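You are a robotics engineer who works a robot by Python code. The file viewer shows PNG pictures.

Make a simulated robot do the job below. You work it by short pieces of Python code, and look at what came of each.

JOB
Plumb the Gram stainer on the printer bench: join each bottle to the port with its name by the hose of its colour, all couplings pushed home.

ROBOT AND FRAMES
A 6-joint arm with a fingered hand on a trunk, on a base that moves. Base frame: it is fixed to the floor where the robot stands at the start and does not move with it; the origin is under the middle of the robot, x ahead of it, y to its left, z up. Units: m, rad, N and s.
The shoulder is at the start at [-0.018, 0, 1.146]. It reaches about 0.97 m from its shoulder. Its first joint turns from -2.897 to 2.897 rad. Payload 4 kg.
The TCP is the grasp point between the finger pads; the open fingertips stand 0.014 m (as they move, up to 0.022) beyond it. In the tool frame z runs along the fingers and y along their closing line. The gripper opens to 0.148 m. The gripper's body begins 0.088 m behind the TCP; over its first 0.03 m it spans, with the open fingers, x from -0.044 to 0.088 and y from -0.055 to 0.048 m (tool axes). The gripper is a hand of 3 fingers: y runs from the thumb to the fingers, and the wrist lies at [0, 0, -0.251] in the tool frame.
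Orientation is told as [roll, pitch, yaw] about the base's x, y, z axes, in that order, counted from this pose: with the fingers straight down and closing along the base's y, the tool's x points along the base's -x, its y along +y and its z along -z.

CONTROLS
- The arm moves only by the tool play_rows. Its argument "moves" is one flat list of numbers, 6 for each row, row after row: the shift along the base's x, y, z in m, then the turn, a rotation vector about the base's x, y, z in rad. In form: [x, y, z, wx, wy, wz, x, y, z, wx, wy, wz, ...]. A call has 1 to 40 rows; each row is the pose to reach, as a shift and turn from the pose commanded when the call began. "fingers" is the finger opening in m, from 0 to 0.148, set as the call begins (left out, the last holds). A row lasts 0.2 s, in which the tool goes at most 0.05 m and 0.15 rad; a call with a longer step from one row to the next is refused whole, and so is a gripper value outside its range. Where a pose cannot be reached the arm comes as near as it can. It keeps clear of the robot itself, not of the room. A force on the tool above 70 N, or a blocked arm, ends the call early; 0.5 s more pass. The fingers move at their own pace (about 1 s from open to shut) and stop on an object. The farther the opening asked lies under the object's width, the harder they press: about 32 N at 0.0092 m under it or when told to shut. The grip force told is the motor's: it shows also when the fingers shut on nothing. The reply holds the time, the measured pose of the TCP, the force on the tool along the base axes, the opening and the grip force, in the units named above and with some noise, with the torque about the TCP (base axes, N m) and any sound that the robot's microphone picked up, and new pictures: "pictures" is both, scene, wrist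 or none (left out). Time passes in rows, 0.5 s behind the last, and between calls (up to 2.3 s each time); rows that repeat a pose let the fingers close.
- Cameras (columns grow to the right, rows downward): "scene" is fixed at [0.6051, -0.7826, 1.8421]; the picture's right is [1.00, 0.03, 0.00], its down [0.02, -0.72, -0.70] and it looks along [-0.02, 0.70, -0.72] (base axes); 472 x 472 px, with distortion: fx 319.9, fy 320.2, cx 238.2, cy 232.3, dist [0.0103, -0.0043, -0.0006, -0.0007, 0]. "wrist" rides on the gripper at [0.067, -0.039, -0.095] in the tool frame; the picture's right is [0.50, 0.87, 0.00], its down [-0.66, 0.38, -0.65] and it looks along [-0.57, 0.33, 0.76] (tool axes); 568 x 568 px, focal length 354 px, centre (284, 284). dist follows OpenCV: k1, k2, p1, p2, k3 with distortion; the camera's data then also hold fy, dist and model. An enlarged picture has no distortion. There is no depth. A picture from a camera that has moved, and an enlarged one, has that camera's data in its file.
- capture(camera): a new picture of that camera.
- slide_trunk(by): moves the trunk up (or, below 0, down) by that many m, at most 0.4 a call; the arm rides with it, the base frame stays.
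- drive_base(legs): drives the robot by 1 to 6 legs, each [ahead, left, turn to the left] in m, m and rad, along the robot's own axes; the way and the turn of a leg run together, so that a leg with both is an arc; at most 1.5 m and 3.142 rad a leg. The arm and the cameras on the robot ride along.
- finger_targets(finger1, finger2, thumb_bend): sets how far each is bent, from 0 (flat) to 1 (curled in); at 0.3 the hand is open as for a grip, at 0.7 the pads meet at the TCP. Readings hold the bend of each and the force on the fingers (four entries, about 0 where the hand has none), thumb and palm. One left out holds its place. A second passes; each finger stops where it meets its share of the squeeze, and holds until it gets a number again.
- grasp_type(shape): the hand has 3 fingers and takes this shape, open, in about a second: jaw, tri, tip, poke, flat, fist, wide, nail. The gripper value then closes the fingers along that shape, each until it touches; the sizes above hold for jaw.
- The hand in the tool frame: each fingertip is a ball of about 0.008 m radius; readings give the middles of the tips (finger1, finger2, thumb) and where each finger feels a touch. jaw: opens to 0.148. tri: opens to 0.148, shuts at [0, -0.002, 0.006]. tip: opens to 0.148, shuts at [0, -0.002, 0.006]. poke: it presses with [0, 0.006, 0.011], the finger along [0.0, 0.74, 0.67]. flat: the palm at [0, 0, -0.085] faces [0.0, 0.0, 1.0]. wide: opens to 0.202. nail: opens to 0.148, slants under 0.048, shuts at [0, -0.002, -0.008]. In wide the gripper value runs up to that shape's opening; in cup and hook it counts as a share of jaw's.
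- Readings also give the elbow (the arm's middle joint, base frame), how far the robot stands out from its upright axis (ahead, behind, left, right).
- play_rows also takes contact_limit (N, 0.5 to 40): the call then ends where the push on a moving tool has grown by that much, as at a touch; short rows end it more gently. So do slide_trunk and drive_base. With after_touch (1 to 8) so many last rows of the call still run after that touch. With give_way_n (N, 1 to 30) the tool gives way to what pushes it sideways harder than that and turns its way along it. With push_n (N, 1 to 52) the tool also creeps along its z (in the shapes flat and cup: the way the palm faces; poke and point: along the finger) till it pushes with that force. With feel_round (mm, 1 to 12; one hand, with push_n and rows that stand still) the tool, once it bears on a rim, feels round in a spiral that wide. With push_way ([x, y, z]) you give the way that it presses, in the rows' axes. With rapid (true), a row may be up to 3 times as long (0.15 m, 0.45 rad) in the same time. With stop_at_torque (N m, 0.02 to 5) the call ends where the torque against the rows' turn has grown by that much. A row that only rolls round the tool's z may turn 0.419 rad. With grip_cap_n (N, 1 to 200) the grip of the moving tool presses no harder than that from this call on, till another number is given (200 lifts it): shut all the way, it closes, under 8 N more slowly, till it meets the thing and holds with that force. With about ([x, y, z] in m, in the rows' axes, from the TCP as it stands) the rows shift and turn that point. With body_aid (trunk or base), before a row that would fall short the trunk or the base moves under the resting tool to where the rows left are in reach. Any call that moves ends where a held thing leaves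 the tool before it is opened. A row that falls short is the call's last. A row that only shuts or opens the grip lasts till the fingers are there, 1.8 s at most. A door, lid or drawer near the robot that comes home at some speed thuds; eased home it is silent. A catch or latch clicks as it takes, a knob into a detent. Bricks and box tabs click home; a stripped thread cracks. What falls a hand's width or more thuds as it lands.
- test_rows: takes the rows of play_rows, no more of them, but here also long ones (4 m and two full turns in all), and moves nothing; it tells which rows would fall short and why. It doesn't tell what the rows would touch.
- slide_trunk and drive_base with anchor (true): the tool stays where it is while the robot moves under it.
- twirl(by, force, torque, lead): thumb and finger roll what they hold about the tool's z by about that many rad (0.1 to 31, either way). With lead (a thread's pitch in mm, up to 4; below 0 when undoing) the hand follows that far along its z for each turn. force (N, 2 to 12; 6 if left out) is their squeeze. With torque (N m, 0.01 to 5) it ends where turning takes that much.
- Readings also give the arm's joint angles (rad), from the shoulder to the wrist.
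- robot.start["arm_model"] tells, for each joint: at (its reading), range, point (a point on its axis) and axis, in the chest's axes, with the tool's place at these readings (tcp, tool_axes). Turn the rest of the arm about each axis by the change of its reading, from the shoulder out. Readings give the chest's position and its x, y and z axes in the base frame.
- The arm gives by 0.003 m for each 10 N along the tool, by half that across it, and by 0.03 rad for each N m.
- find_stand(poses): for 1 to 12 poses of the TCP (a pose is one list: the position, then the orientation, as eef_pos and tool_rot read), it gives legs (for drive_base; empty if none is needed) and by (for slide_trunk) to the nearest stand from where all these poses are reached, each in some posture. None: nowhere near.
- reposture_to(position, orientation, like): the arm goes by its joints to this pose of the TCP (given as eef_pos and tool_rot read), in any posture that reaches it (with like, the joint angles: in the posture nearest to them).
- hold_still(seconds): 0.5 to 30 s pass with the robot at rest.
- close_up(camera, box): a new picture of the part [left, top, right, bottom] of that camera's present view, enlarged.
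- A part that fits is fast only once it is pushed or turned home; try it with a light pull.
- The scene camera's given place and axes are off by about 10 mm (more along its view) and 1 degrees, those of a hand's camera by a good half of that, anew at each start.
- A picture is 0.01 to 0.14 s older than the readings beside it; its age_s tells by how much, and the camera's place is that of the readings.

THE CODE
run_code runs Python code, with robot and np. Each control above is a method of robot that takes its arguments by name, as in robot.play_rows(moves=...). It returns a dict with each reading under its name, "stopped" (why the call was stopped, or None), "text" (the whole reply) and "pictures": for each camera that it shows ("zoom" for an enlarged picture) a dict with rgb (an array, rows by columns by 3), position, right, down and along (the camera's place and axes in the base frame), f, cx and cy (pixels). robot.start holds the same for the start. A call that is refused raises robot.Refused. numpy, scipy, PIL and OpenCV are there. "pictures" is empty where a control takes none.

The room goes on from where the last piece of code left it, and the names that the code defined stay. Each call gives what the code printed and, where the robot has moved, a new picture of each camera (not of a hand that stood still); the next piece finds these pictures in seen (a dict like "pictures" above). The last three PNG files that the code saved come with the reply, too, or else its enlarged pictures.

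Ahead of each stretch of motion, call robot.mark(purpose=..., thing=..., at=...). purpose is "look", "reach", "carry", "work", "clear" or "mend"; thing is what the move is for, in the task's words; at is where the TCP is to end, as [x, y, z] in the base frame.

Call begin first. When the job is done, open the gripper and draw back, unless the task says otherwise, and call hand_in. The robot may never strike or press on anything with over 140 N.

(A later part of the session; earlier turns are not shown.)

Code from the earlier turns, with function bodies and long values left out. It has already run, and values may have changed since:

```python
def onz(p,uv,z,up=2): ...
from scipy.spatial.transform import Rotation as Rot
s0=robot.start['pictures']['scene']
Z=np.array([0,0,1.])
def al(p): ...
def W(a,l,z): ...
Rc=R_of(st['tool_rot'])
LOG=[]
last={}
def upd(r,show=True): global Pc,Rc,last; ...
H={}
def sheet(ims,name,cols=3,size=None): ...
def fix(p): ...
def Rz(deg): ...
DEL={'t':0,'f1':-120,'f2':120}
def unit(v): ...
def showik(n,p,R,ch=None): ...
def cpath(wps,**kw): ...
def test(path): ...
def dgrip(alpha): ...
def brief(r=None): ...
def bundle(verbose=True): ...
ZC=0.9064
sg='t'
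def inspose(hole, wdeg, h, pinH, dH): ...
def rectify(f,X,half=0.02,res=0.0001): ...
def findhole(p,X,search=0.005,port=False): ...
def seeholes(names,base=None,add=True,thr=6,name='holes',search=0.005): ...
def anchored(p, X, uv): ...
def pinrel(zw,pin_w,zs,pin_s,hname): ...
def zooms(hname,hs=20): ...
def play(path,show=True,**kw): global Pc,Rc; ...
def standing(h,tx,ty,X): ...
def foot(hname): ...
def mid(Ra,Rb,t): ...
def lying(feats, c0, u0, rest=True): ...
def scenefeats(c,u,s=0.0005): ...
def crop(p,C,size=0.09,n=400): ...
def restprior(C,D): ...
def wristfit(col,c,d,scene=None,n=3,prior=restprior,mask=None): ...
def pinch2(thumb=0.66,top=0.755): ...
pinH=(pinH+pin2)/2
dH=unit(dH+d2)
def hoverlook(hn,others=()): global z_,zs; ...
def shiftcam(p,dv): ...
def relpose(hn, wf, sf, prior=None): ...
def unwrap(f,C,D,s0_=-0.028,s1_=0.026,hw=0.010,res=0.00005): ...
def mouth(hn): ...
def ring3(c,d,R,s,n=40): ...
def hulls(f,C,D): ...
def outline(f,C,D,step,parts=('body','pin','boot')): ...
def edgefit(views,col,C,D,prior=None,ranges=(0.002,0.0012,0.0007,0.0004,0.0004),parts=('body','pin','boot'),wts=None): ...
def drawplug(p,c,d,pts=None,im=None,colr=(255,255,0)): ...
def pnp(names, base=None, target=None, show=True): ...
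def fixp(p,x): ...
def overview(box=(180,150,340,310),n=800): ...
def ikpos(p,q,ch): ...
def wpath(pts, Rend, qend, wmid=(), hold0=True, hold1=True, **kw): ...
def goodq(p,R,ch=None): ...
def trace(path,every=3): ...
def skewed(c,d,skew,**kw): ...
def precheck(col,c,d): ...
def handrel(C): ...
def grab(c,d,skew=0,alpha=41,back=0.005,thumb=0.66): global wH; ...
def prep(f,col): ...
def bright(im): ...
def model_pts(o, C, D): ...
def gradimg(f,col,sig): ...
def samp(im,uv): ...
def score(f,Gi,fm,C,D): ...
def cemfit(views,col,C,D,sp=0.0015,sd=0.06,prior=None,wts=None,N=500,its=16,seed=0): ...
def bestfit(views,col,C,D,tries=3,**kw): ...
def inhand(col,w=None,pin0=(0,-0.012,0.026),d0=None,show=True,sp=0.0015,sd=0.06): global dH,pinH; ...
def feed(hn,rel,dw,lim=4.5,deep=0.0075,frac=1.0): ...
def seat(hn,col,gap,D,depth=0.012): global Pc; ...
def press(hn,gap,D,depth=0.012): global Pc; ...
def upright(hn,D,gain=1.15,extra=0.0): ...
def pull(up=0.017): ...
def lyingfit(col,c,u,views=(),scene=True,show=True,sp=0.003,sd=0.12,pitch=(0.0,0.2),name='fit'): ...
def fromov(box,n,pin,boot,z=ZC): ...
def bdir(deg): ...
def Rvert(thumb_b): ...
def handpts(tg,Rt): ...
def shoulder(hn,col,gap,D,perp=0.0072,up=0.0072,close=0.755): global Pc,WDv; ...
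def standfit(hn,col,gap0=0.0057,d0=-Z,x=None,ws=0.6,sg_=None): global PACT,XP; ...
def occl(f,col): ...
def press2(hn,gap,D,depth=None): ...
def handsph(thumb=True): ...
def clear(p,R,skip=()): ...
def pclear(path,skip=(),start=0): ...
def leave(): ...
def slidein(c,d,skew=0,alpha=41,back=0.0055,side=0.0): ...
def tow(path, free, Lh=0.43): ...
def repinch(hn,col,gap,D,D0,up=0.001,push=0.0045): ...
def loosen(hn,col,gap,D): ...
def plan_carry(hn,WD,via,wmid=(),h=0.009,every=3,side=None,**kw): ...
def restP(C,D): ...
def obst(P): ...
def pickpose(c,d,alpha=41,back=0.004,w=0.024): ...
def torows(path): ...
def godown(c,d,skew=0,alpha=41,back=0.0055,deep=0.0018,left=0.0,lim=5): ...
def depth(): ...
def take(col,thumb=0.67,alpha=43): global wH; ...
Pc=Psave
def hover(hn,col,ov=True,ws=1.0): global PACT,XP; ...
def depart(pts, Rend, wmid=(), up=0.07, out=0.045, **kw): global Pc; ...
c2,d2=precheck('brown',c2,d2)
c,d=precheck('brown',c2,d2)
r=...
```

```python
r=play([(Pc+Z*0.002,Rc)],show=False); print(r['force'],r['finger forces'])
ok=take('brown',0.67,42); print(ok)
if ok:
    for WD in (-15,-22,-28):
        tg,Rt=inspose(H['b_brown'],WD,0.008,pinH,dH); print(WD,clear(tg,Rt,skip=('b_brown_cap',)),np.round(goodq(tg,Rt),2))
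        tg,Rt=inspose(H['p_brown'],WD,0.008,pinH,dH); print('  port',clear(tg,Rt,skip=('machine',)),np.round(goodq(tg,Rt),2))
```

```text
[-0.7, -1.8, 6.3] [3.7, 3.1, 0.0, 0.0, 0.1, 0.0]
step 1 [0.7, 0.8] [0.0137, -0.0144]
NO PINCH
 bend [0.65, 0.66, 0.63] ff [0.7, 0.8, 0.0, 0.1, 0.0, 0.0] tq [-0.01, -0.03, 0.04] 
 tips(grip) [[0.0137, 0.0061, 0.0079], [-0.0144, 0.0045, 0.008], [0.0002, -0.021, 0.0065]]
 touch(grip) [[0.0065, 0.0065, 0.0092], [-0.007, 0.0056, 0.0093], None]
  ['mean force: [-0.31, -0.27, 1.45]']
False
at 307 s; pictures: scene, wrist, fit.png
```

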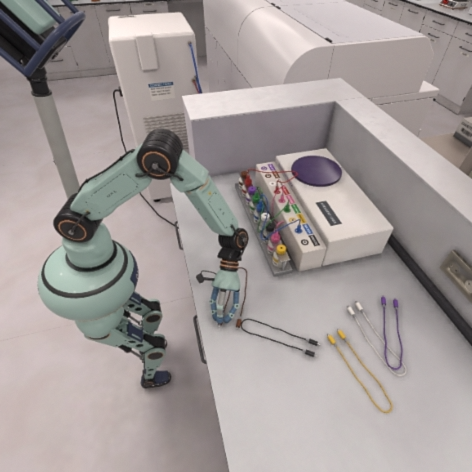

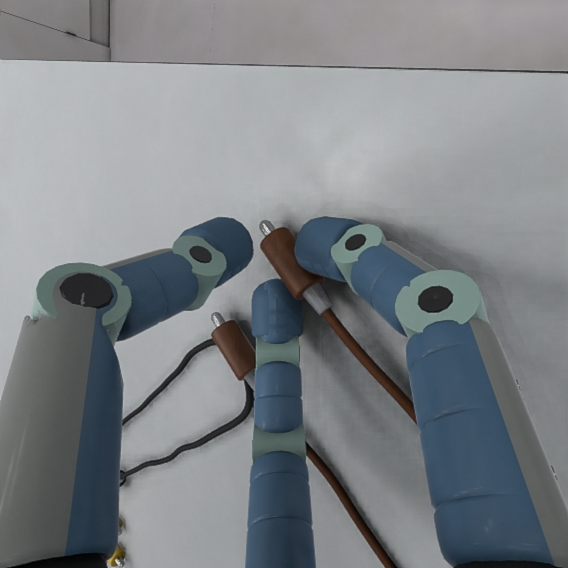

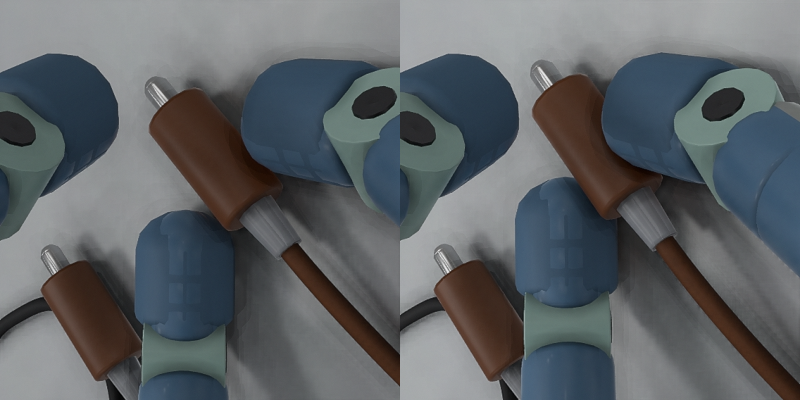

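```python
def pinch2(thumb=0.66,top=0.755):
    r=upd(robot.finger_targets(finger1=0.705,finger2=0.705),False); ff=r['finger forces']; print('step 1',ff[:2],[t[0] for t in r['fingertips'][:2]])
    if min(ff[:2])<0.4 or r['fingertips'][0][0]-r['fingertips'][1][0]<0.021: print('NO PINCH'); brief(); return False
    r=upd(robot.finger_targets(finger1=top,finger2=top,thumb_bend=thumb)); brief()
    return min(r['finger forces'][:2])>3 and r['fingertips'][0][0]-r['fingertips'][1][0]>0.021
r=upd(robot.finger_targets(finger1=0.755,finger2=0.755,thumb_bend=0.67)); brief()
wH=robot.close_up(camera='wrist',box=[194,190,394,390])['pictures']['zoom']
im=inhand('brown',w=wH,d0=dgrip(42),show=False); depth(); sheet([wH['rgb'],im],'fit',2,400)
for WD in (-15,-22,-28):
    tg,Rt=inspose(H['b_brown'],WD,0.008,pinH,dgrip(48)); print(WD,clear(tg,Rt,skip=('b_brown_cap',)),np.round(goodq(tg,Rt),2))
    tg,Rt=inspose(H['p_brown'],WD,0.008,pinH,dgrip(48)); print('  port',clear(tg,Rt,skip=('machine',)),np.round(goodq(tg,Rt),2))
```

```text
t 308.3 stop None pos [ 0.53   -0.2608  0.9212] al [ 0.4292 -0.4059  0.9212] rpy [-0.842, -0.001, -0.172] F [0.3, -0.7, -0.2] w 0.0058 gf 6.9
 bend [0.67, 0.67, 0.67] ff [7.1, 7.0, 0.2, 0.0, 0.0, 0.0] tq [-0.02, -0.01, 0.02] 
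 tips(grip) [[0.0118, 0.0033, 0.0077], [-0.0124, 0.0016, 0.008], [0.0007, -0.0137, 0.0065]]
 touch(grip) [[0.0072, 0.0024, 0.0083], [-0.0061, 0.003, 0.0077], None]
  ['mean force: [0.01, 0.18, -0.21]']
in hand: pin [ 0.0012 -0.0127  0.0281] d [ 0.0412 -0.6817  0.7305] alpha 43.0 scores [47.9, 47.9, 47.9] spread 0.0
tips above the axis (mm) [2.3 3.3] from the rear [7.5 7.9]
-15 [(21, 'b_red', [-0.03, 0.02, -0.0]), (31, 'plate', [0.0, -0.03, 0.0]), (39, 'b_red_cap', [-0.02, 0.01, 0.01])] [-0.68  0.59  0.    1.65 -1.33  0.72  1.94]
  port [(-2, 'b_red', [0.0, -0.06, -0.04]), (21, 'b_red_cap', [0.0, -0.05, -0.03]), (32, 'b_brown_cap', [0.0, -0.06, -0.04])] [-0.5   0.64  0.    1.47 -1.23  0.61  1.69]
-22 [(24, 'b_red', [-0.03, 0.02, -0.0]), (30, 'plate', [0.0, -0.03, 0.0]), (32, 'wall', [0.0, 0.0, -0.25])] [-0.71  0.63  0.    1.56 -1.23  0.84  1.94]
  port [(9, 'b_red', [0.0, -0.06, -0.04]), (23, 'b_red_cap', [0.0, -0.06, -0.04]), (26, 'b_brown_cap', [0.0, -0.06, -0.04])] [-0.53  0.69  0.    1.39 -1.17  0.74  1.71]
-28 [(13, 'wall', [0.0, 0.0, -0.25]), (25, 'b_red', [-0.02, 0.01, 0.0]), (30, 'plate', [0.0, -0.03, 0.0])] [-0.72  0.68  0.    1.48 -1.16  0.94  1.94]
  port [(17, 'b_red', [0.0, -0.06, -0.04]), (24, 'b_brown_cap', [0.0, -0.06, -0.04]), (26, 'b_red_cap', [0.0, -0.06, -0.04])] [-0.55  0.73  0.    1.3  -1.11  0.85  1.73]
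at 308 s; pictures: scene, wrist, fit.png
```

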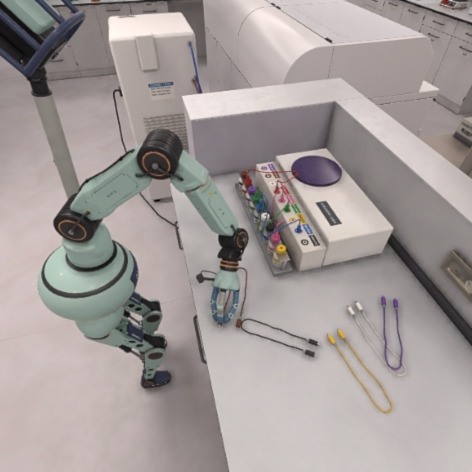

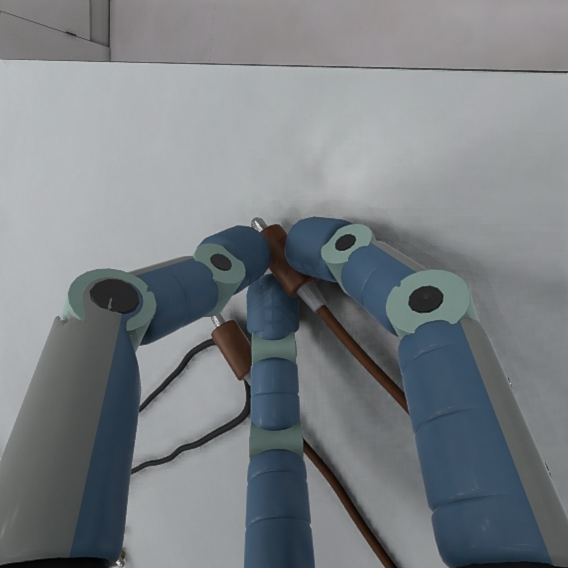

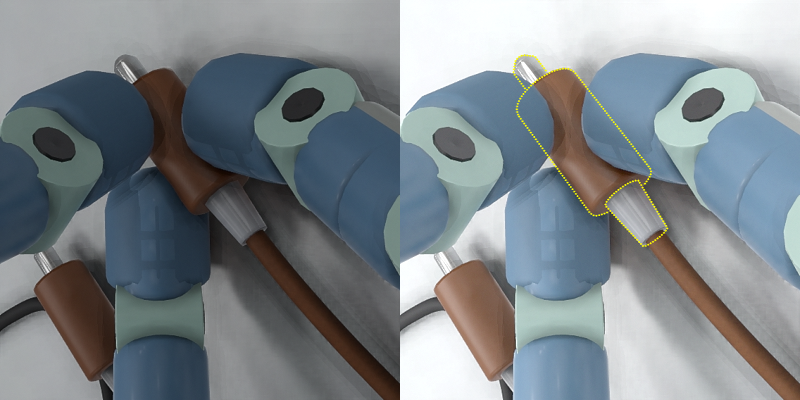

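```python
tg,Rt,path=plan_carry('b_brown',-20,[W(0.47,-0.33,1.17),W(0.48,-0.12,1.28),W(0.47,0.10,1.28),W(0.46,0.22,1.24),W(0.65,0.22,1.13)],wmid=[(-0.8,0.85,0.3),(-0.9,0.8,1.3)],every=3,h=0.009)
t=test(path); pclear(path,start=1); print([np.round(al(x)[:2],2).tolist() for x in tow(path,(0.592,-0.245))[6::2]])
if 'every row' in t:
    robot.mark(purpose='carry',thing='brown hose plug to the brown bottle',at=[float(x) for x in tg])
    r=play(path); brief(); OTHER=[]
    rel,dw=hover('b_brown','brown'); depth()
```

```text
goal [-0.68  0.63  1.5  -1.07  0.83  1.72]
0 [ 0.428 -0.405  0.927] wr [ 0.51 -0.24  1.09] [ 0.34  0.68  1.9  -1.07  0.96 -0.57] 
3 [ 0.437 -0.388  1.018] wr [ 0.49 -0.21  1.19] [ 0.31  0.43  2.   -1.05  0.95 -0.5 ] 
6 [ 0.459 -0.343  1.123] wr [ 0.46 -0.17  1.3 ] [ 0.22  0.13  2.06 -1.    0.93 -0.34] 
9 [ 0.472 -0.265  1.201] wr [ 0.41 -0.1   1.38] [ 0.07 -0.13  2.12 -0.93  0.9  -0.11] 
12 [ 0.477 -0.162  1.253] wr [ 0.35 -0.04  1.43] [-0.16 -0.32  2.16 -0.87  0.87  0.14] 
15 [ 0.476 -0.048  1.278] wr [0.31 0.02 1.45] [-0.44 -0.4   2.16 -0.84  0.85  0.42] 
18 [0.471 0.069 1.277] wr [0.29 0.09 1.45] [-0.7  -0.34  2.13 -0.84  0.83  0.74] 
21 [0.467 0.181 1.251] wr [0.29 0.17 1.43] [-0.9  -0.17  2.04 -0.9   0.81  1.15] 
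24 [0.551 0.22  1.188] wr [0.38 0.24 1.37] [-0.82  0.16  1.82 -0.96  0.81  1.44] 
27 [0.648 0.218 1.123] wr [0.48 0.26 1.3 ] [-0.71  0.45  1.58 -1.03  0.82  1.61] 
30 [0.67  0.211 1.044] wr [0.51 0.28 1.23] [-0.68  0.63  1.5  -1.07  0.83  1.72] 
31 rows: every row is in reach
least room [((14, 'b_brown_cap', [0.0, -0.02, 0.01]), 30), ((27, 'b_brown_cap', [0.0, -0.02, 0.01]), 29), ((42, 'wall', [0.07, -0.04, -0.1]), 27)]
[[0.49, -0.41], [0.49, -0.41], [0.49, -0.41], [0.49, -0.27], [0.49, -0.08], [0.48, -0.0], [0.48, 0.07], [0.48, 0.15], [0.48, 0.15], [0.48, 0.15], [0.48, 0.15], [0.48, 0.15], [0.48, 0.15]]
t 315.0 stop None pos [0.579  0.3988 1.0419] al [0.671  0.2098 1.0419] rpy [0.754, -0.043, -1.619] F [0.7, 0.7, 0.0] w 0.0047 gf 5.4
 bend [0.68, 0.68, 0.67] ff [5.6, 5.4, 0.0, 0.1, 0.0, 0.0] tq [0.06, -0.02, 0.02] 
 tips(grip) [[0.012, 0.0016, 0.0081], [-0.0111, 0.003, 0.0074], [0.0007, -0.0137, 0.0065]]
 touch(grip) [[0.0063, 0.0041, 0.0071], [-0.0063, 0.0045, 0.0086], None]
in hand: pin [-0.0012 -0.0137  0.0269] d [-0.0494 -0.7919  0.6087] alpha 52.5 scores [42.9, 42.8, 42.8] spread 0.0
pnp [('b_brown', 13, [0.1, -0.5]), ('p_violet', 17, [0.6, -0.5])] shift [ 0.1  0.3 -0.2] res 0.4
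wrist only: pin-hole mm [-1.4 -3.2  9.8] lean [9.5 4.8] actual-cmd [ 0.3 -0.9 -2.1]
both views: pin-hole mm [-2.1 -2.8 10.3] lean [8.5 5.7] [87.7, 87.7]
tips above the axis (mm) [5.6 5.3] from the rear [8.7 8.3]
at 315 s; pictures: scene, wrist, fit.png
```

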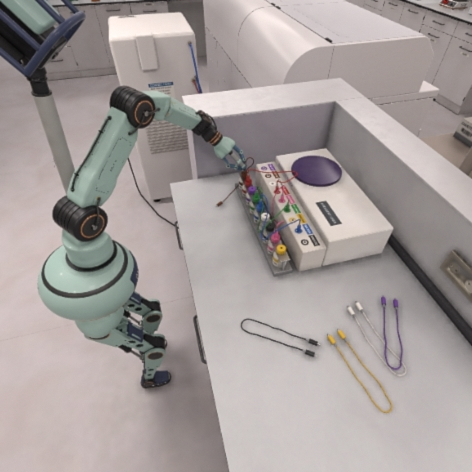

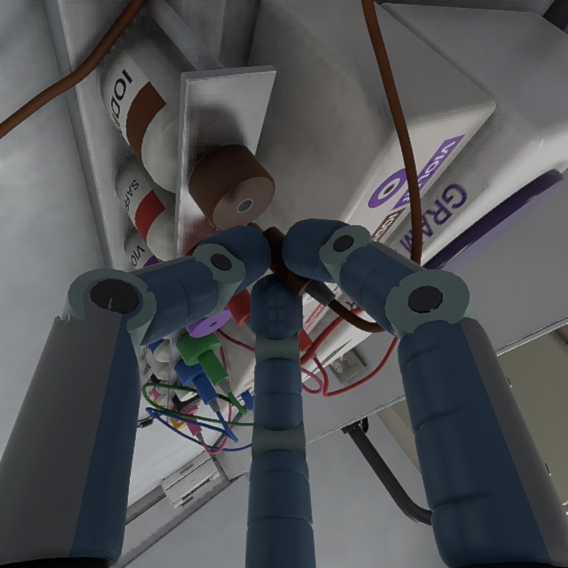

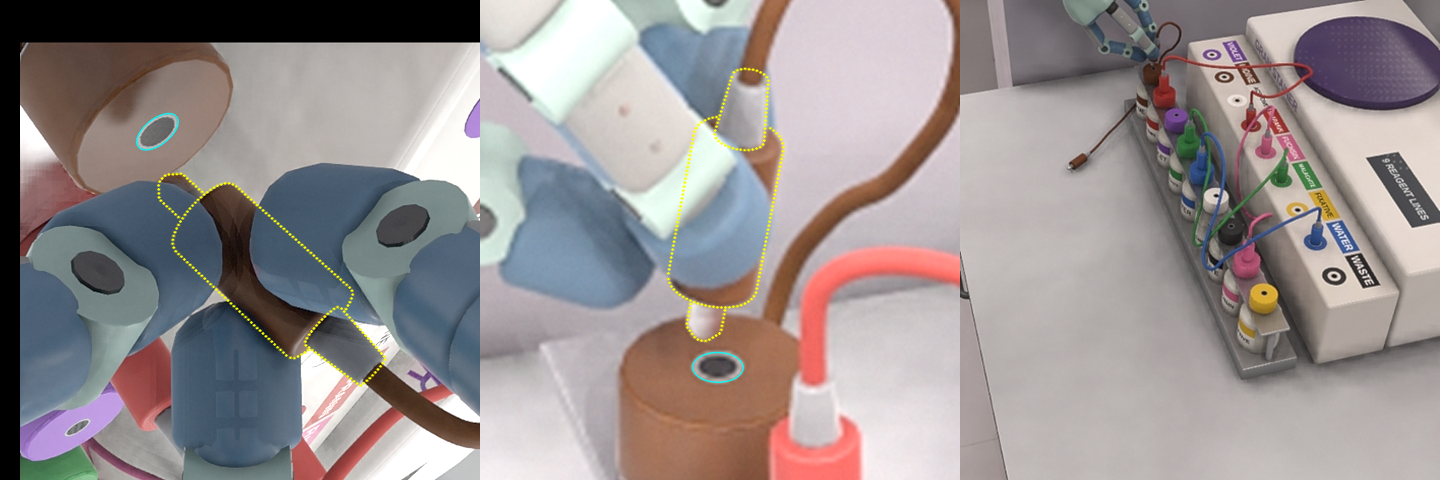

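```python
def align(hn,rel,dw,frac=0.9,h=0.0055):
    G=Rc@Rz(-DEL[sg]); pin=Pc+G@pinH; Rn=Rot.from_rotvec(np.cross(dw,-Z)*frac).as_matrix()@Rc; Gn=Rn@Rz(-DEL[sg])
    tg=pin-rel-Gn@pinH+Z*h
    return play(cpath([(tg,Rn)],vmax=0.005,wmax=0.06),show=False)
robot.mark(purpose='work',thing='brown hose plug into the brown bottle',at=[float(x) for x in Pc-rel-Z*0.002])
r=align('b_brown',rel,dw,0.9,0.0058)
rel,dw=hover('b_brown','brown'); depth()
```

```text
in hand: pin [-0.0014 -0.0136  0.027 ] d [-0.0559 -0.7919  0.6081] alpha 52.5 scores [43.9, 43.9, 43.9] spread 0.0
pnp [('b_violet', 11, [-2.8, 2.9])] shift [0.4 0.1 0.9] res 1.1
wrist only: pin-hole mm [0.  0.5 5.1] lean [1.9 0.1] actual-cmd [-0.6  0.3 -2.4]
both views: pin-hole mm [-1.1  1.1  5.5] lean [1.5 0.6] [79.7, 79.7]
tips above the axis (mm) [5.9 5.4] from the rear [7.5 8.4]
at 316 s; pictures: scene, wrist, fit.png
```

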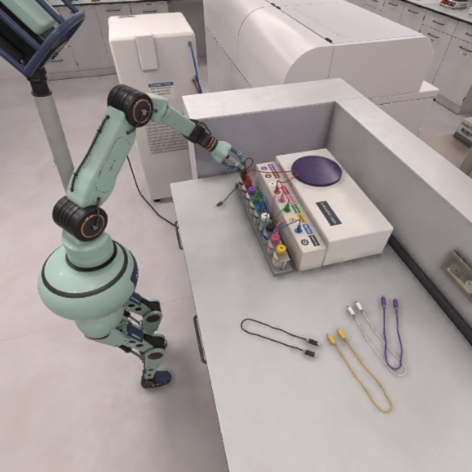

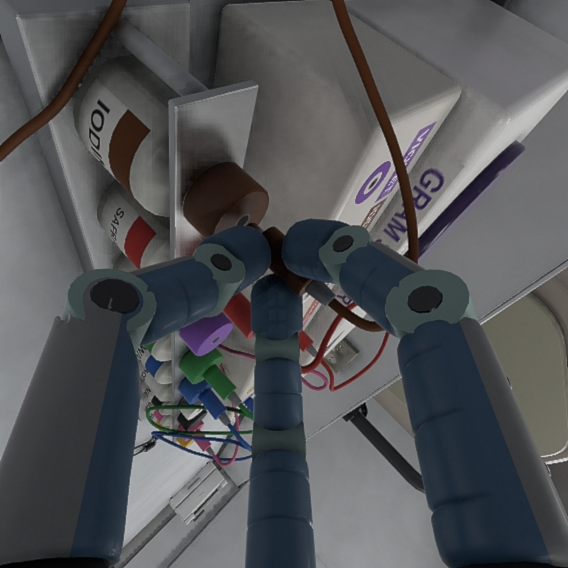

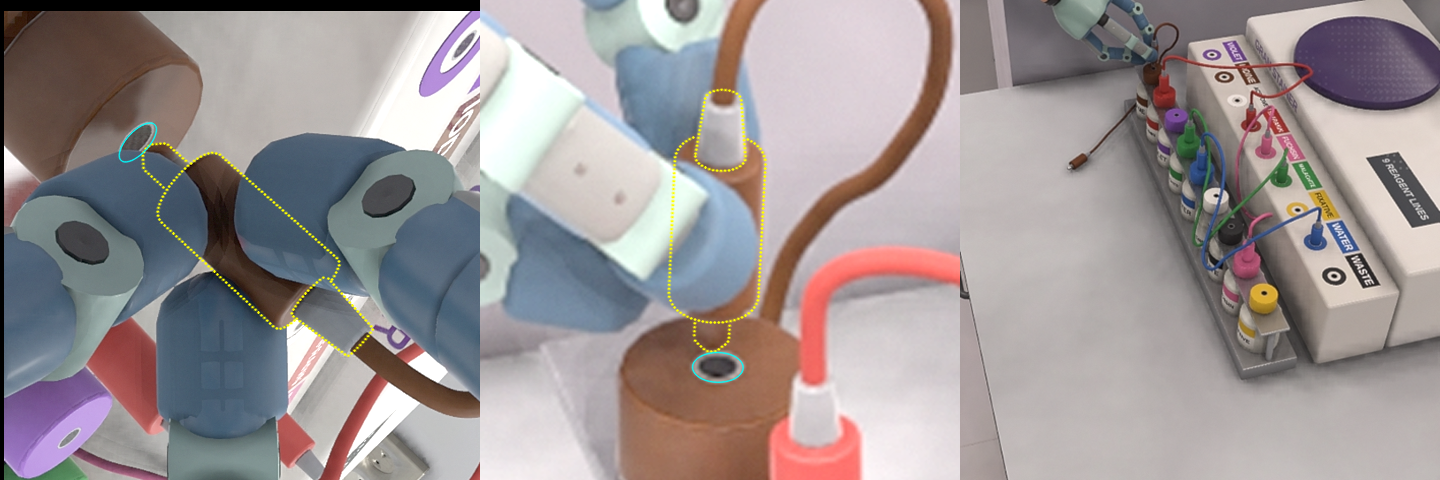

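```python
def feed(hn,rel,dw,lim=4.5,deep=0.0115,frac=1.0):
    G=Rc@Rz(-DEL[sg]); pin=Pc+G@pinH; Rn=Rot.from_rotvec(np.cross(dw,-Z)*frac).as_matrix()@Rc; Gn=Rn@Rz(-DEL[sg])
    base=pin-rel-Gn@pinH
    pth=([(base+Z*max(0.006,rel[2]*0.7),Rn)] if rel[2]>0.0065 else [])+[(base+Z*0.0045,Rn)]+[(base+Z*h,Rn) for h in np.arange(0.003,-deep,-0.0015)]
    r=play(pth,contact_limit=lim,show=False); print('fed: ball centre %.1f mm below the mouth'%((base[2]-Pc[2])*1000),'F',r['force'],'ff',r['finger forces'],'stop',(r['stopped'] or '')[:50],r.get('heard')); return base
base=feed('b_brown',np.array([-0.0009,0.0007,0.0056]),dw,frac=0.0,lim=4.2)
gap,D=standfit('b_brown','brown'); brief()
```

```text
fed: ball centre 8.3 mm below the mouth F [-0.5, -0.1, 0.6] ff [0.1, 0.0, 0.0, 0.0, 0.0, 0.0] stop stopped in row 10: the held thing left the tool; t None
pnp [('b_violet', 13, [-1.9, 2.2])] shift [ 0.1 -0.   0.5] res 0.7
gap 7.1 mm lean deg (x,y) [-8.5  6.6] axis off [0.2 0.2 0. ] scores [23.4, 23.3] actual-cmd [ 0.3 -1.7 -0. ]
 bend [0.71, 0.71, 0.67] ff [0.1, 0.0, 0.0, 0.0, 0.0, 0.0] tq [-0.03, 0.03, -0.02] 
 tips(grip) [[0.0062, 0.0022, 0.0051], [-0.0066, 0.0029, 0.0058], [0.0007, -0.0137, 0.0065]]
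  ['stopped in row 10: the held thing left the tool; the commanded pose is now the measured one']
at 319 s; pictures: scene, wrist, fit.png
```

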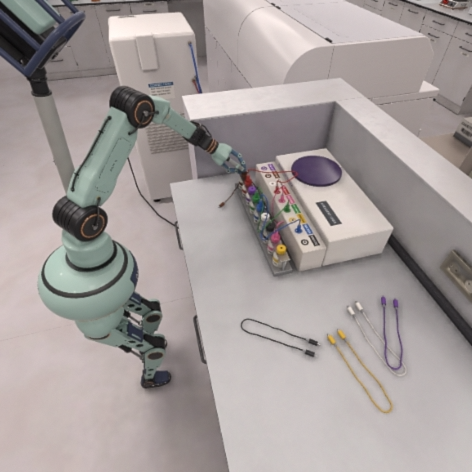

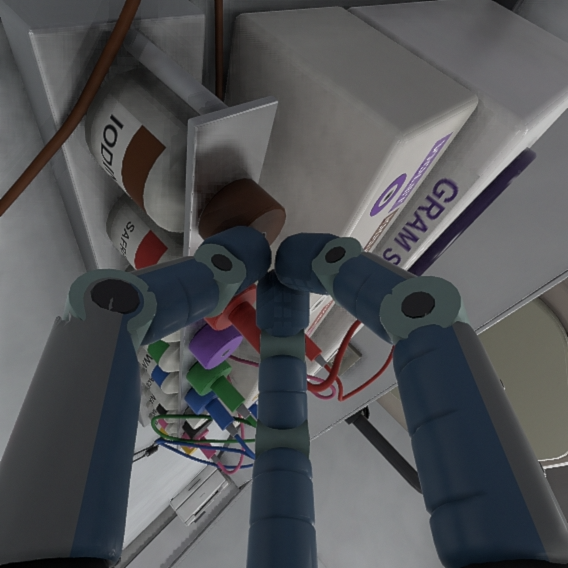

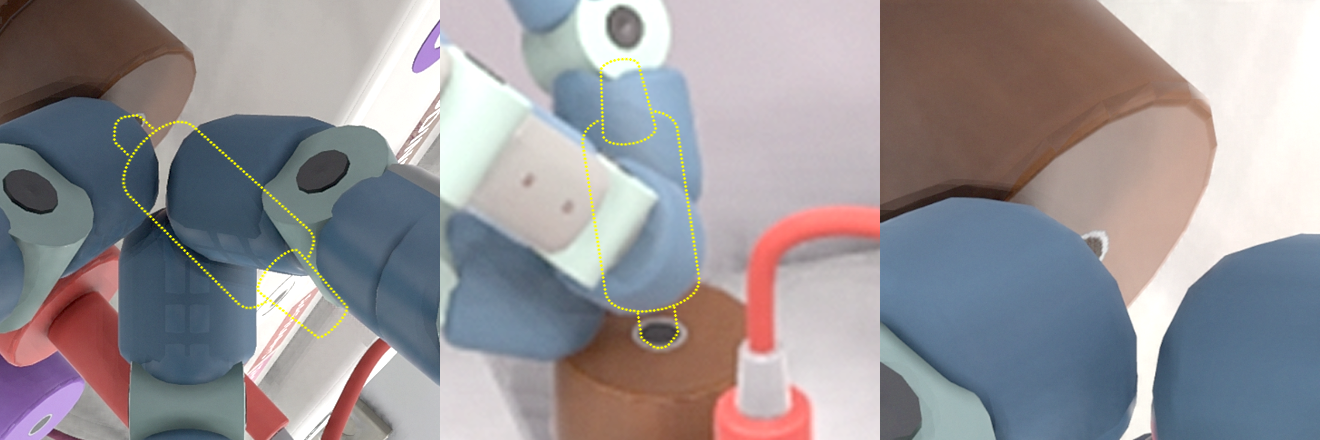

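```python
print([l.get('heard') for l in LOG[-3:]])
box=(205,145,285,225)
sheet([overview(box,880)],'a',1)
z=robot.close_up(camera='wrist',box=[0,0,300,300])['pictures']['zoom']; sheet([bright(z['rgb'])],'b',1,700)
```

```text
[None, None, None]
at 319 s; pictures: a.png, b.png
```

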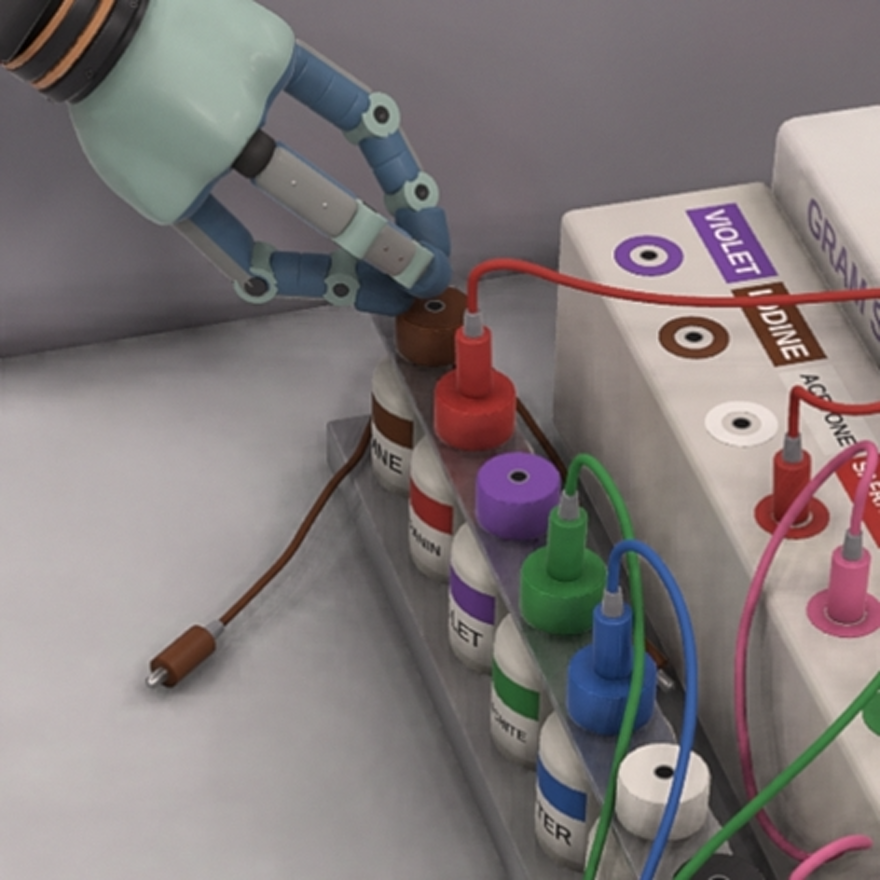

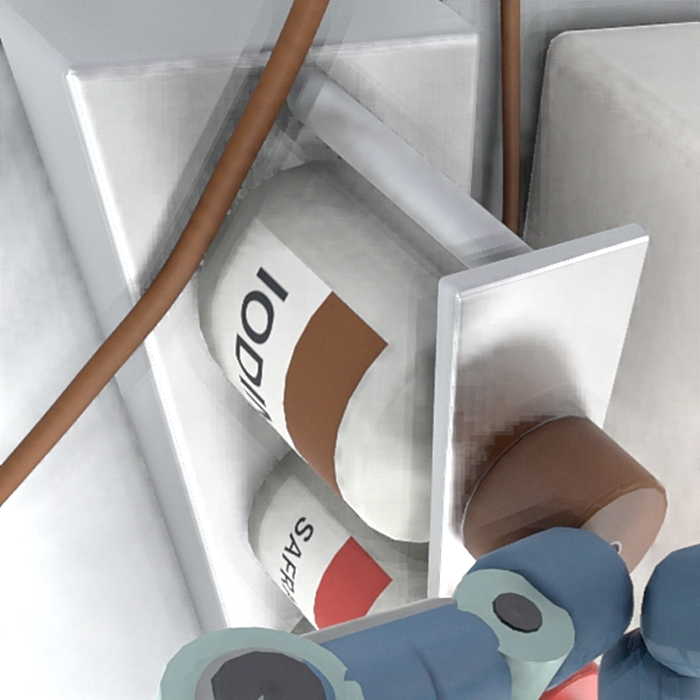

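```python
c0,u=fromov(box,880,(148,684),(223,624)); OTHER=[]; c,d=lyingfit('brown',c0,u,pitch=(0.02,0.05))
fs=fix(s0); print('fallen pin',al(onz(fs,(205+668/11,145+684/11),ZC,1)))
for alpha in (42,46,49):
  for sk in (0,6):
    tg,Rt=skewed(c,d,sk,alpha=alpha,back=0.0055); wr=tg-0.251*Rt[:,2]; print(alpha,sk,clear(tg,Rt),np.round(al(wr),3),'reach %.3f'%np.linalg.norm(wr-np.array(last['chest position'])-0.03*np.array(last['chest axes'][0]))); showik('',tg,Rt)
print('wall top',[np.round(al(onz(fs,(180+125/5,60+240/5),z,1)),3).tolist() for z in (1.15,1.2,1.25)])
```

```text
brown c [0.4903 0.2935 0.9064] al [0.5552 0.1354 0.9064] yaw -124.7 pitch -0.1 scores [53.8, 53.8, 53.8] spread 0.0
fallen pin [0.7374 0.0691 0.9064]
42 0 [(-7, 'b_brown_cap', [-0.01, 0.01, -0.15]), (-7, 'plate', [-0.02, 0.02, -0.12]), (0, 'base', [-0.06, 0.03, -0.04])] [0.706 0.254 1.088] reach 0.727
 []
42 6 [(-3, 'b_brown_cap', [-0.01, 0.01, -0.15]), (-3, 'plate', [-0.02, 0.02, -0.12]), (-1, 'base', [-0.06, 0.03, -0.04])] [0.694 0.269 1.088] reach 0.723
 [([-0.5, 1.39, 0.35, -0.28, 2.12, -0.3], False), ([-0.5, 1.52, 0.08, -0.31, 2.25, -0.35], False)]
46 0 [(-2, 'plate', [-0.03, 0.03, -0.1]), (2, 'b_brown_cap', [0.0, 0.02, -0.15]), (2, 'base', [-0.06, 0.03, -0.04])] [0.696 0.246 1.1  ] reach 0.713
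 [([-0.48, 1.27, 0.56, -0.19, 1.97, -0.18], True), ([-0.48, 1.27, 0.56, 2.95, -1.97, 2.96], False)]
46 6 [(2, 'base', [-0.06, 0.03, -0.04]), (2, 'plate', [-0.03, 0.03, -0.1]), (6, 'b_brown_cap', [-0.01, 0.01, -0.15])] [0.684 0.26  1.1  ] reach 0.709
 [([-0.5, 1.24, 0.62, -0.25, 1.93, -0.25], True), ([-0.5, 1.24, 0.62, 2.9, -1.93, 2.89], False)]
49 0 [(1, 'plate', [-0.03, 0.03, -0.1]), (5, 'base', [-0.06, 0.03, -0.04]), (9, 'b_brown_cap', [0.0, 0.02, -0.15])] [0.688 0.24  1.109] reach 0.703
 [([-0.47, 1.19, 0.7, -0.18, 1.86, -0.17], True), ([-0.47, 1.19, 0.7, 2.97, -1.86, 2.97], False)]
49 6 [(4, 'base', [-0.06, 0.03, -0.04]), (4, 'plate', [-0.03, 0.03, -0.1]), (11, 'b_brown_cap', [-0.02, 0.02, -0.12])] [0.677 0.252 1.109] reach 0.699
 [([-0.5, 1.17, 0.74, -0.23, 1.83, -0.24], True), ([-0.5, 1.17, 0.74, 2.91, -1.83, 2.9], False)]
wall top [[0.583, 0.566, 1.15], [0.566, 0.458, 1.2], [0.548, 0.349, 1.25]]
at 319 s; pictures: fit.png
```

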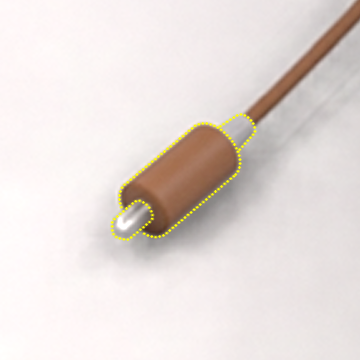

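```python
tg,Rt=skewed(c,d,0,alpha=64,back=0.009); hv=tg+Z*0.018; print(clear(tg,Rt)); showik('',tg,Rt)
G=Rc@Rz(-DEL[sg]); WDv=unit([-G[0,2],-G[1,2],0])
path=wpath([Pc+Z*0.025+WDv*0.025,W(0.60,0.21,1.10),W(0.56,0.145,1.04),hv+Z*0.035,hv],Rt,goodq(hv,Rt),hold0=False); trace(path,3); t=test(path); pclear(path,start=1)
if 'every row' in t:
    robot.mark(purpose='mend',thing='brown hose: draw its other plug away from the rack',at=[float(x) for x in tg])
    r=play(path,fingers=0.024); brief(); c2,d2=precheck('brown',c,d)
```

```text
[(18, 'base', [-0.06, 0.03, -0.04]), (24, 'plate', [-0.06, 0.03, -0.04]), (26, 'b_red_cap', [-0.03, 0.03, -0.1])]
 [([-0.46, 0.92, 1.17, -0.14, 1.4, -0.15], True), ([-0.46, 0.92, 1.17, 3.0, -1.4, 2.99], False)]
0 [0.666 0.214 1.029] wr [0.48 0.28 1.19] [-0.71  0.64  1.61 -1.34  0.81  2.02] 
3 [0.637 0.217 1.06 ] wr [0.49 0.3  1.24] [-0.75  0.62  1.48 -0.99  0.99  1.39] 
6 [0.606 0.208 1.086] wr [0.51 0.3  1.3 ] [-0.72  0.58  1.37 -0.68  1.15  0.83] 
9 [0.578 0.175 1.067] wr [0.55 0.26 1.3 ] [-0.63  0.59  1.33 -0.44  1.28  0.39] 
12 [0.558 0.141 1.013] wr [0.6  0.22 1.25] [-0.51  0.7   1.28 -0.23  1.38  0.02] 
15 [0.553 0.134 0.936] wr [0.64 0.2  1.16] [-0.46  0.89  1.17 -0.14  1.43 -0.15] 
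16 rows: every row is in reach
least room [((8, 'wall', [0.0, 0.0, -0.25]), 3), ((9, 'wall', [0.0, 0.0, -0.25]), 4), ((14, 'wall', [0.0, 0.0, -0.25]), 2)]
t 323.0 stop None pos [0.488  0.2904 0.9384] al [0.552  0.1331 0.9384] rpy [-0.457, 0.003, -0.603] F [-0.6, 0.9, -0.8] w 0.0231 gf 0.1
 bend [0.64, 0.64, 0.64] ff [0.0, 0.1, 0.0, 0.0, 0.0, 0.1] tq [0.02, 0.02, -0.02] 
 tips(grip) [[0.018, 0.0094, 0.006], [-0.0163, 0.0092, 0.0061], [0.0001, -0.0196, 0.0067]]
brown c [0.4902 0.2924 0.9072] al [0.5548 0.1344 0.9072] yaw -125.9 pitch -0.3 scores [74.3, 74.0, 73.7] spread 0.5
at 323 s; pictures: scene, wrist, fit.png
```

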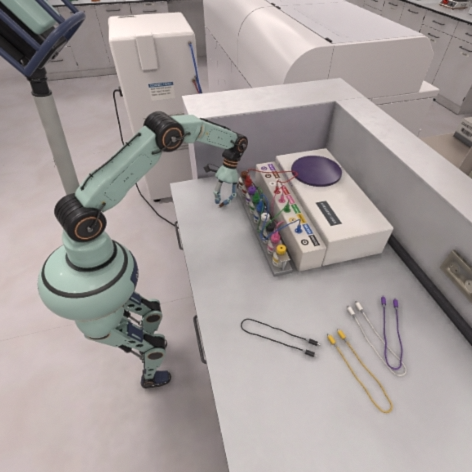

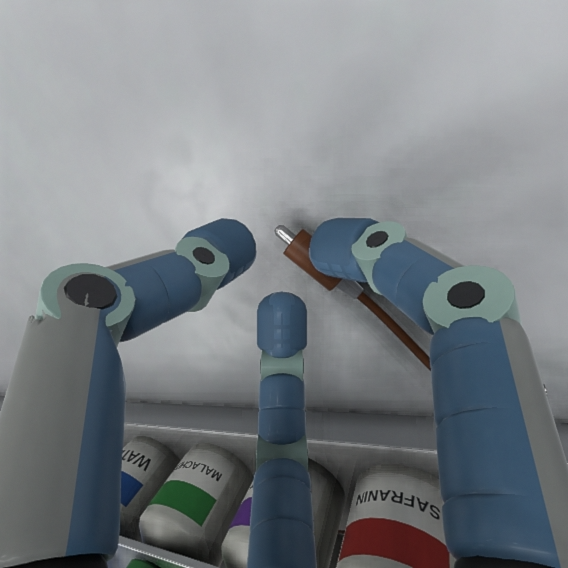

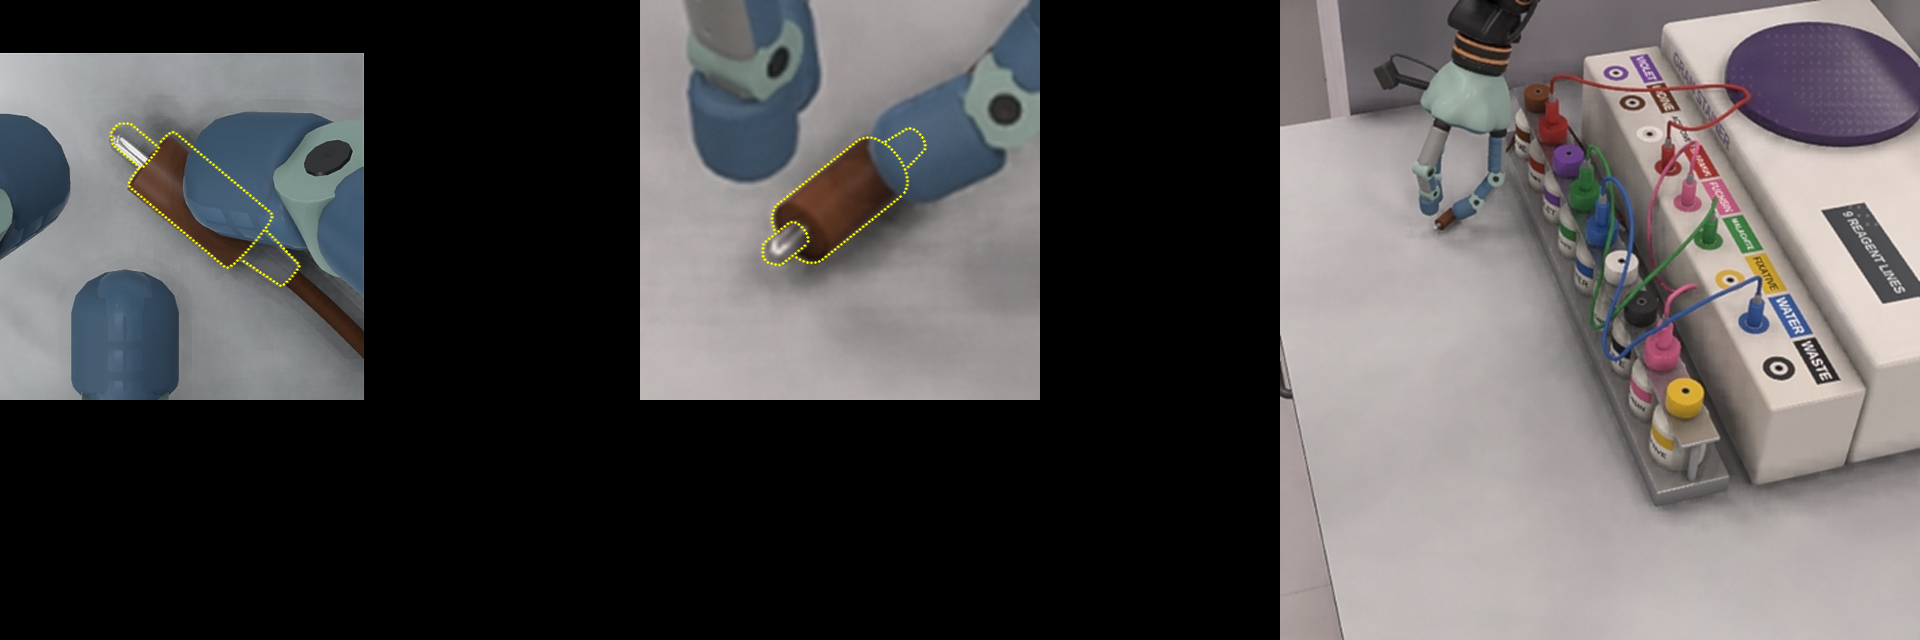

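```python
def pclear(path,skip=(),start=0):
    rs=[(clear(p,R,skip)[0],i) for i,(p,R) in enumerate(path) if i>=start]; rs.sort(key=lambda x:x[0][0]); print('least room',rs[:3]); return rs[0][0][0]
c,d=c2,unit([d2[0],d2[1],0])
ok=godown(c,d,0,64,back=0.009,deep=0.0012)
r=upd(robot.finger_targets(finger1=0.72,finger2=0.72),False); print(r['finger forces'],r['fingertips'])
if min(r['finger forces'][:2])>1 and r['fingertips'][0][0]-r['fingertips'][1][0]>0.021:
    e=Pc+d*0.07; robot.mark(purpose='mend',thing='brown hose plug: draw it away from the rack',at=[float(x) for x in e])
    r=play(cpath([(Pc+d*0.01+Z*0.003,Rc),(e-d*0.01+Z*0.003,Rc),(e,Rc)],vmax=0.015)); print(r['finger forces'])
    c=c+d*0.07
    tg,Rt=skewed(c,d,0,alpha=42,back=0.0055); print(clear(tg,Rt))
    c2,d2=precheck('brown',c,d)
```

```text
cmd-cam [ 0.6  2.5 -0.7] cmd-eef [ 1.1  1.2 -1.9]
down by [  0.5   1.5 -21.6]
t 324.7 stop stopped in row 5: the force on the tool changed by as much as was asked; the commanded pose now lies on the row's line, as far along as the tool got pos [0.4896 0.2919 0.9194] al [0.554  0.1341 0.9194] rpy [-0.454, -0.001, -0.623] F [0.7, -0.3, 1.6] w 0.0231 gf 0.1
 ff [1.1, 1.7, 0.0, 0.1, 0.0, 0.0] left [-0.1  1.2 -4.5]
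[1.7, 2.9, 0.0, 0.0, 0.0, 0.1] [[0.0138, 0.0073, 0.0074], [-0.0136, 0.0071, 0.0078], [0.0001, -0.0196, 0.0067]]
t 327.7 stop None pos [0.4494 0.2364 0.9205] al [0.4992 0.0929 0.9205] rpy [-0.45, -0.001, -0.621] F [1.1, 2.7, 6.8] w 0.0142 gf 3.2
[3.5, 3.3, 0.0, 0.1, 0.0, 0.0]
[(18, 'b_red', [0.0, 0.0, -0.25]), (30, 'b_brown_cap', [0.0, 0.0, -0.25]), (35, 'b_red_cap', [-0.01, 0.01, -0.18])]
brown c [0.4536 0.228  0.9059] al [0.5007 0.0837 0.9059] yaw -162.7 pitch 3.2 scores [24.6, 23.4, 23.3] spread 14.1
at 328 s; pictures: scene, wrist, fit.png
```

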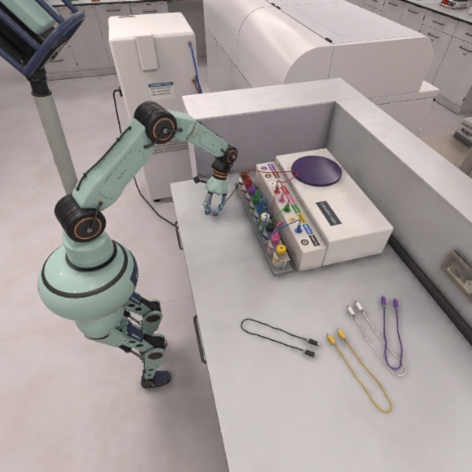

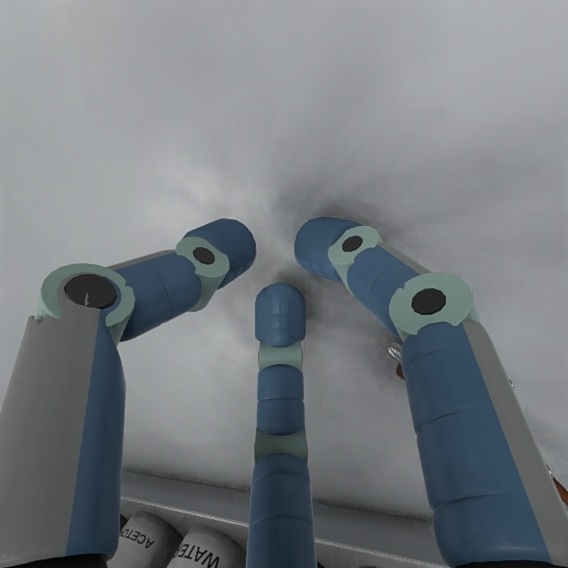

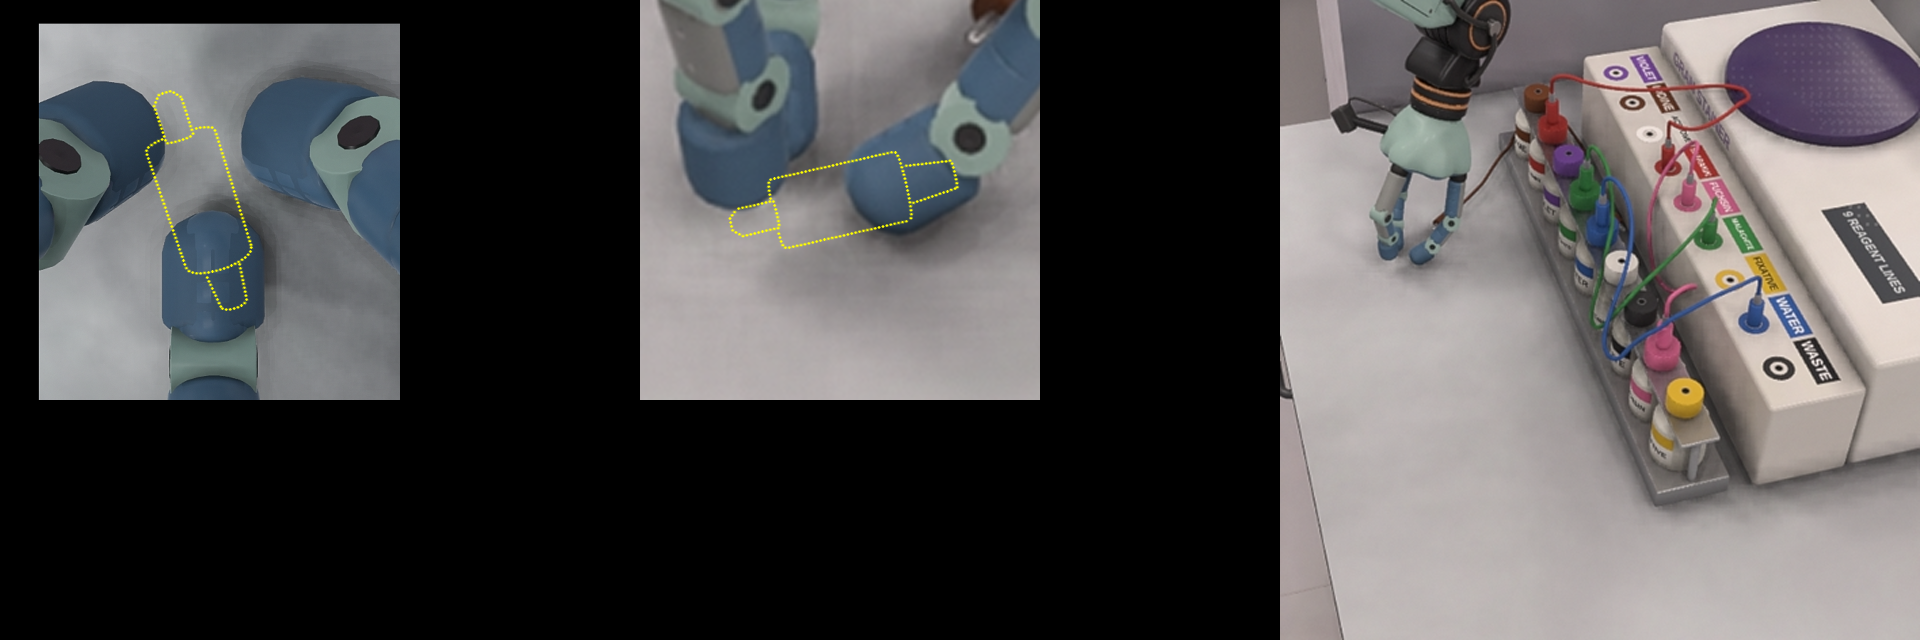

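```python
brief()
c=c-d*0.07
tg,Rt=skewed(c,d,0,alpha=64,back=0.009); hv=tg+Z*0.02
robot.mark(purpose='mend',thing='brown hose: draw its other plug away from the rack',at=[float(x) for x in tg])
r=play(cpath([(Pc+Z*0.022,Rc),(hv+Z*0.004,Rt),(hv,Rt)],vmax=0.022),fingers=0.024); brief()
c2,d2=precheck('brown',c,d)
```

```text
bend [0.65, 0.64, 0.64] ff [3.5, 3.3, 0.0, 0.1, 0.0, 0.0] tq [0.07, -0.05, 0.01] 
 tips(grip) [[0.0131, 0.0061, 0.0086], [-0.0149, 0.0084, 0.0084], [0.0001, -0.0196, 0.0067]]
 touch(grip) [[0.0118, 0.0103, 0.0186], [-0.0128, 0.0109, 0.0171], None]
t 329.3 stop None pos [0.489  0.2919 0.9374] al [0.5534 0.1342 0.9374] rpy [-0.454, 0.0, -0.63] F [0.4, 0.2, 0.1] w 0.0235 gf 0.1
 bend [0.63, 0.63, 0.64] ff [0.0, 0.0, 0.1, 0.0, 0.0, 0.0] tq [0.0, 0.01, 0.02] 
 tips(grip) [[0.0185, 0.0103, 0.0064], [-0.018, 0.0102, 0.0058], [0.0001, -0.0196, 0.0067]]
brown c [0.4883 0.2924 0.9071] al [0.553  0.135  0.9071] yaw -123.4 pitch 0.7 scores [82.0, 82.0, 82.0] spread 0.0
at 329 s; pictures: scene, wrist, fit.png
```

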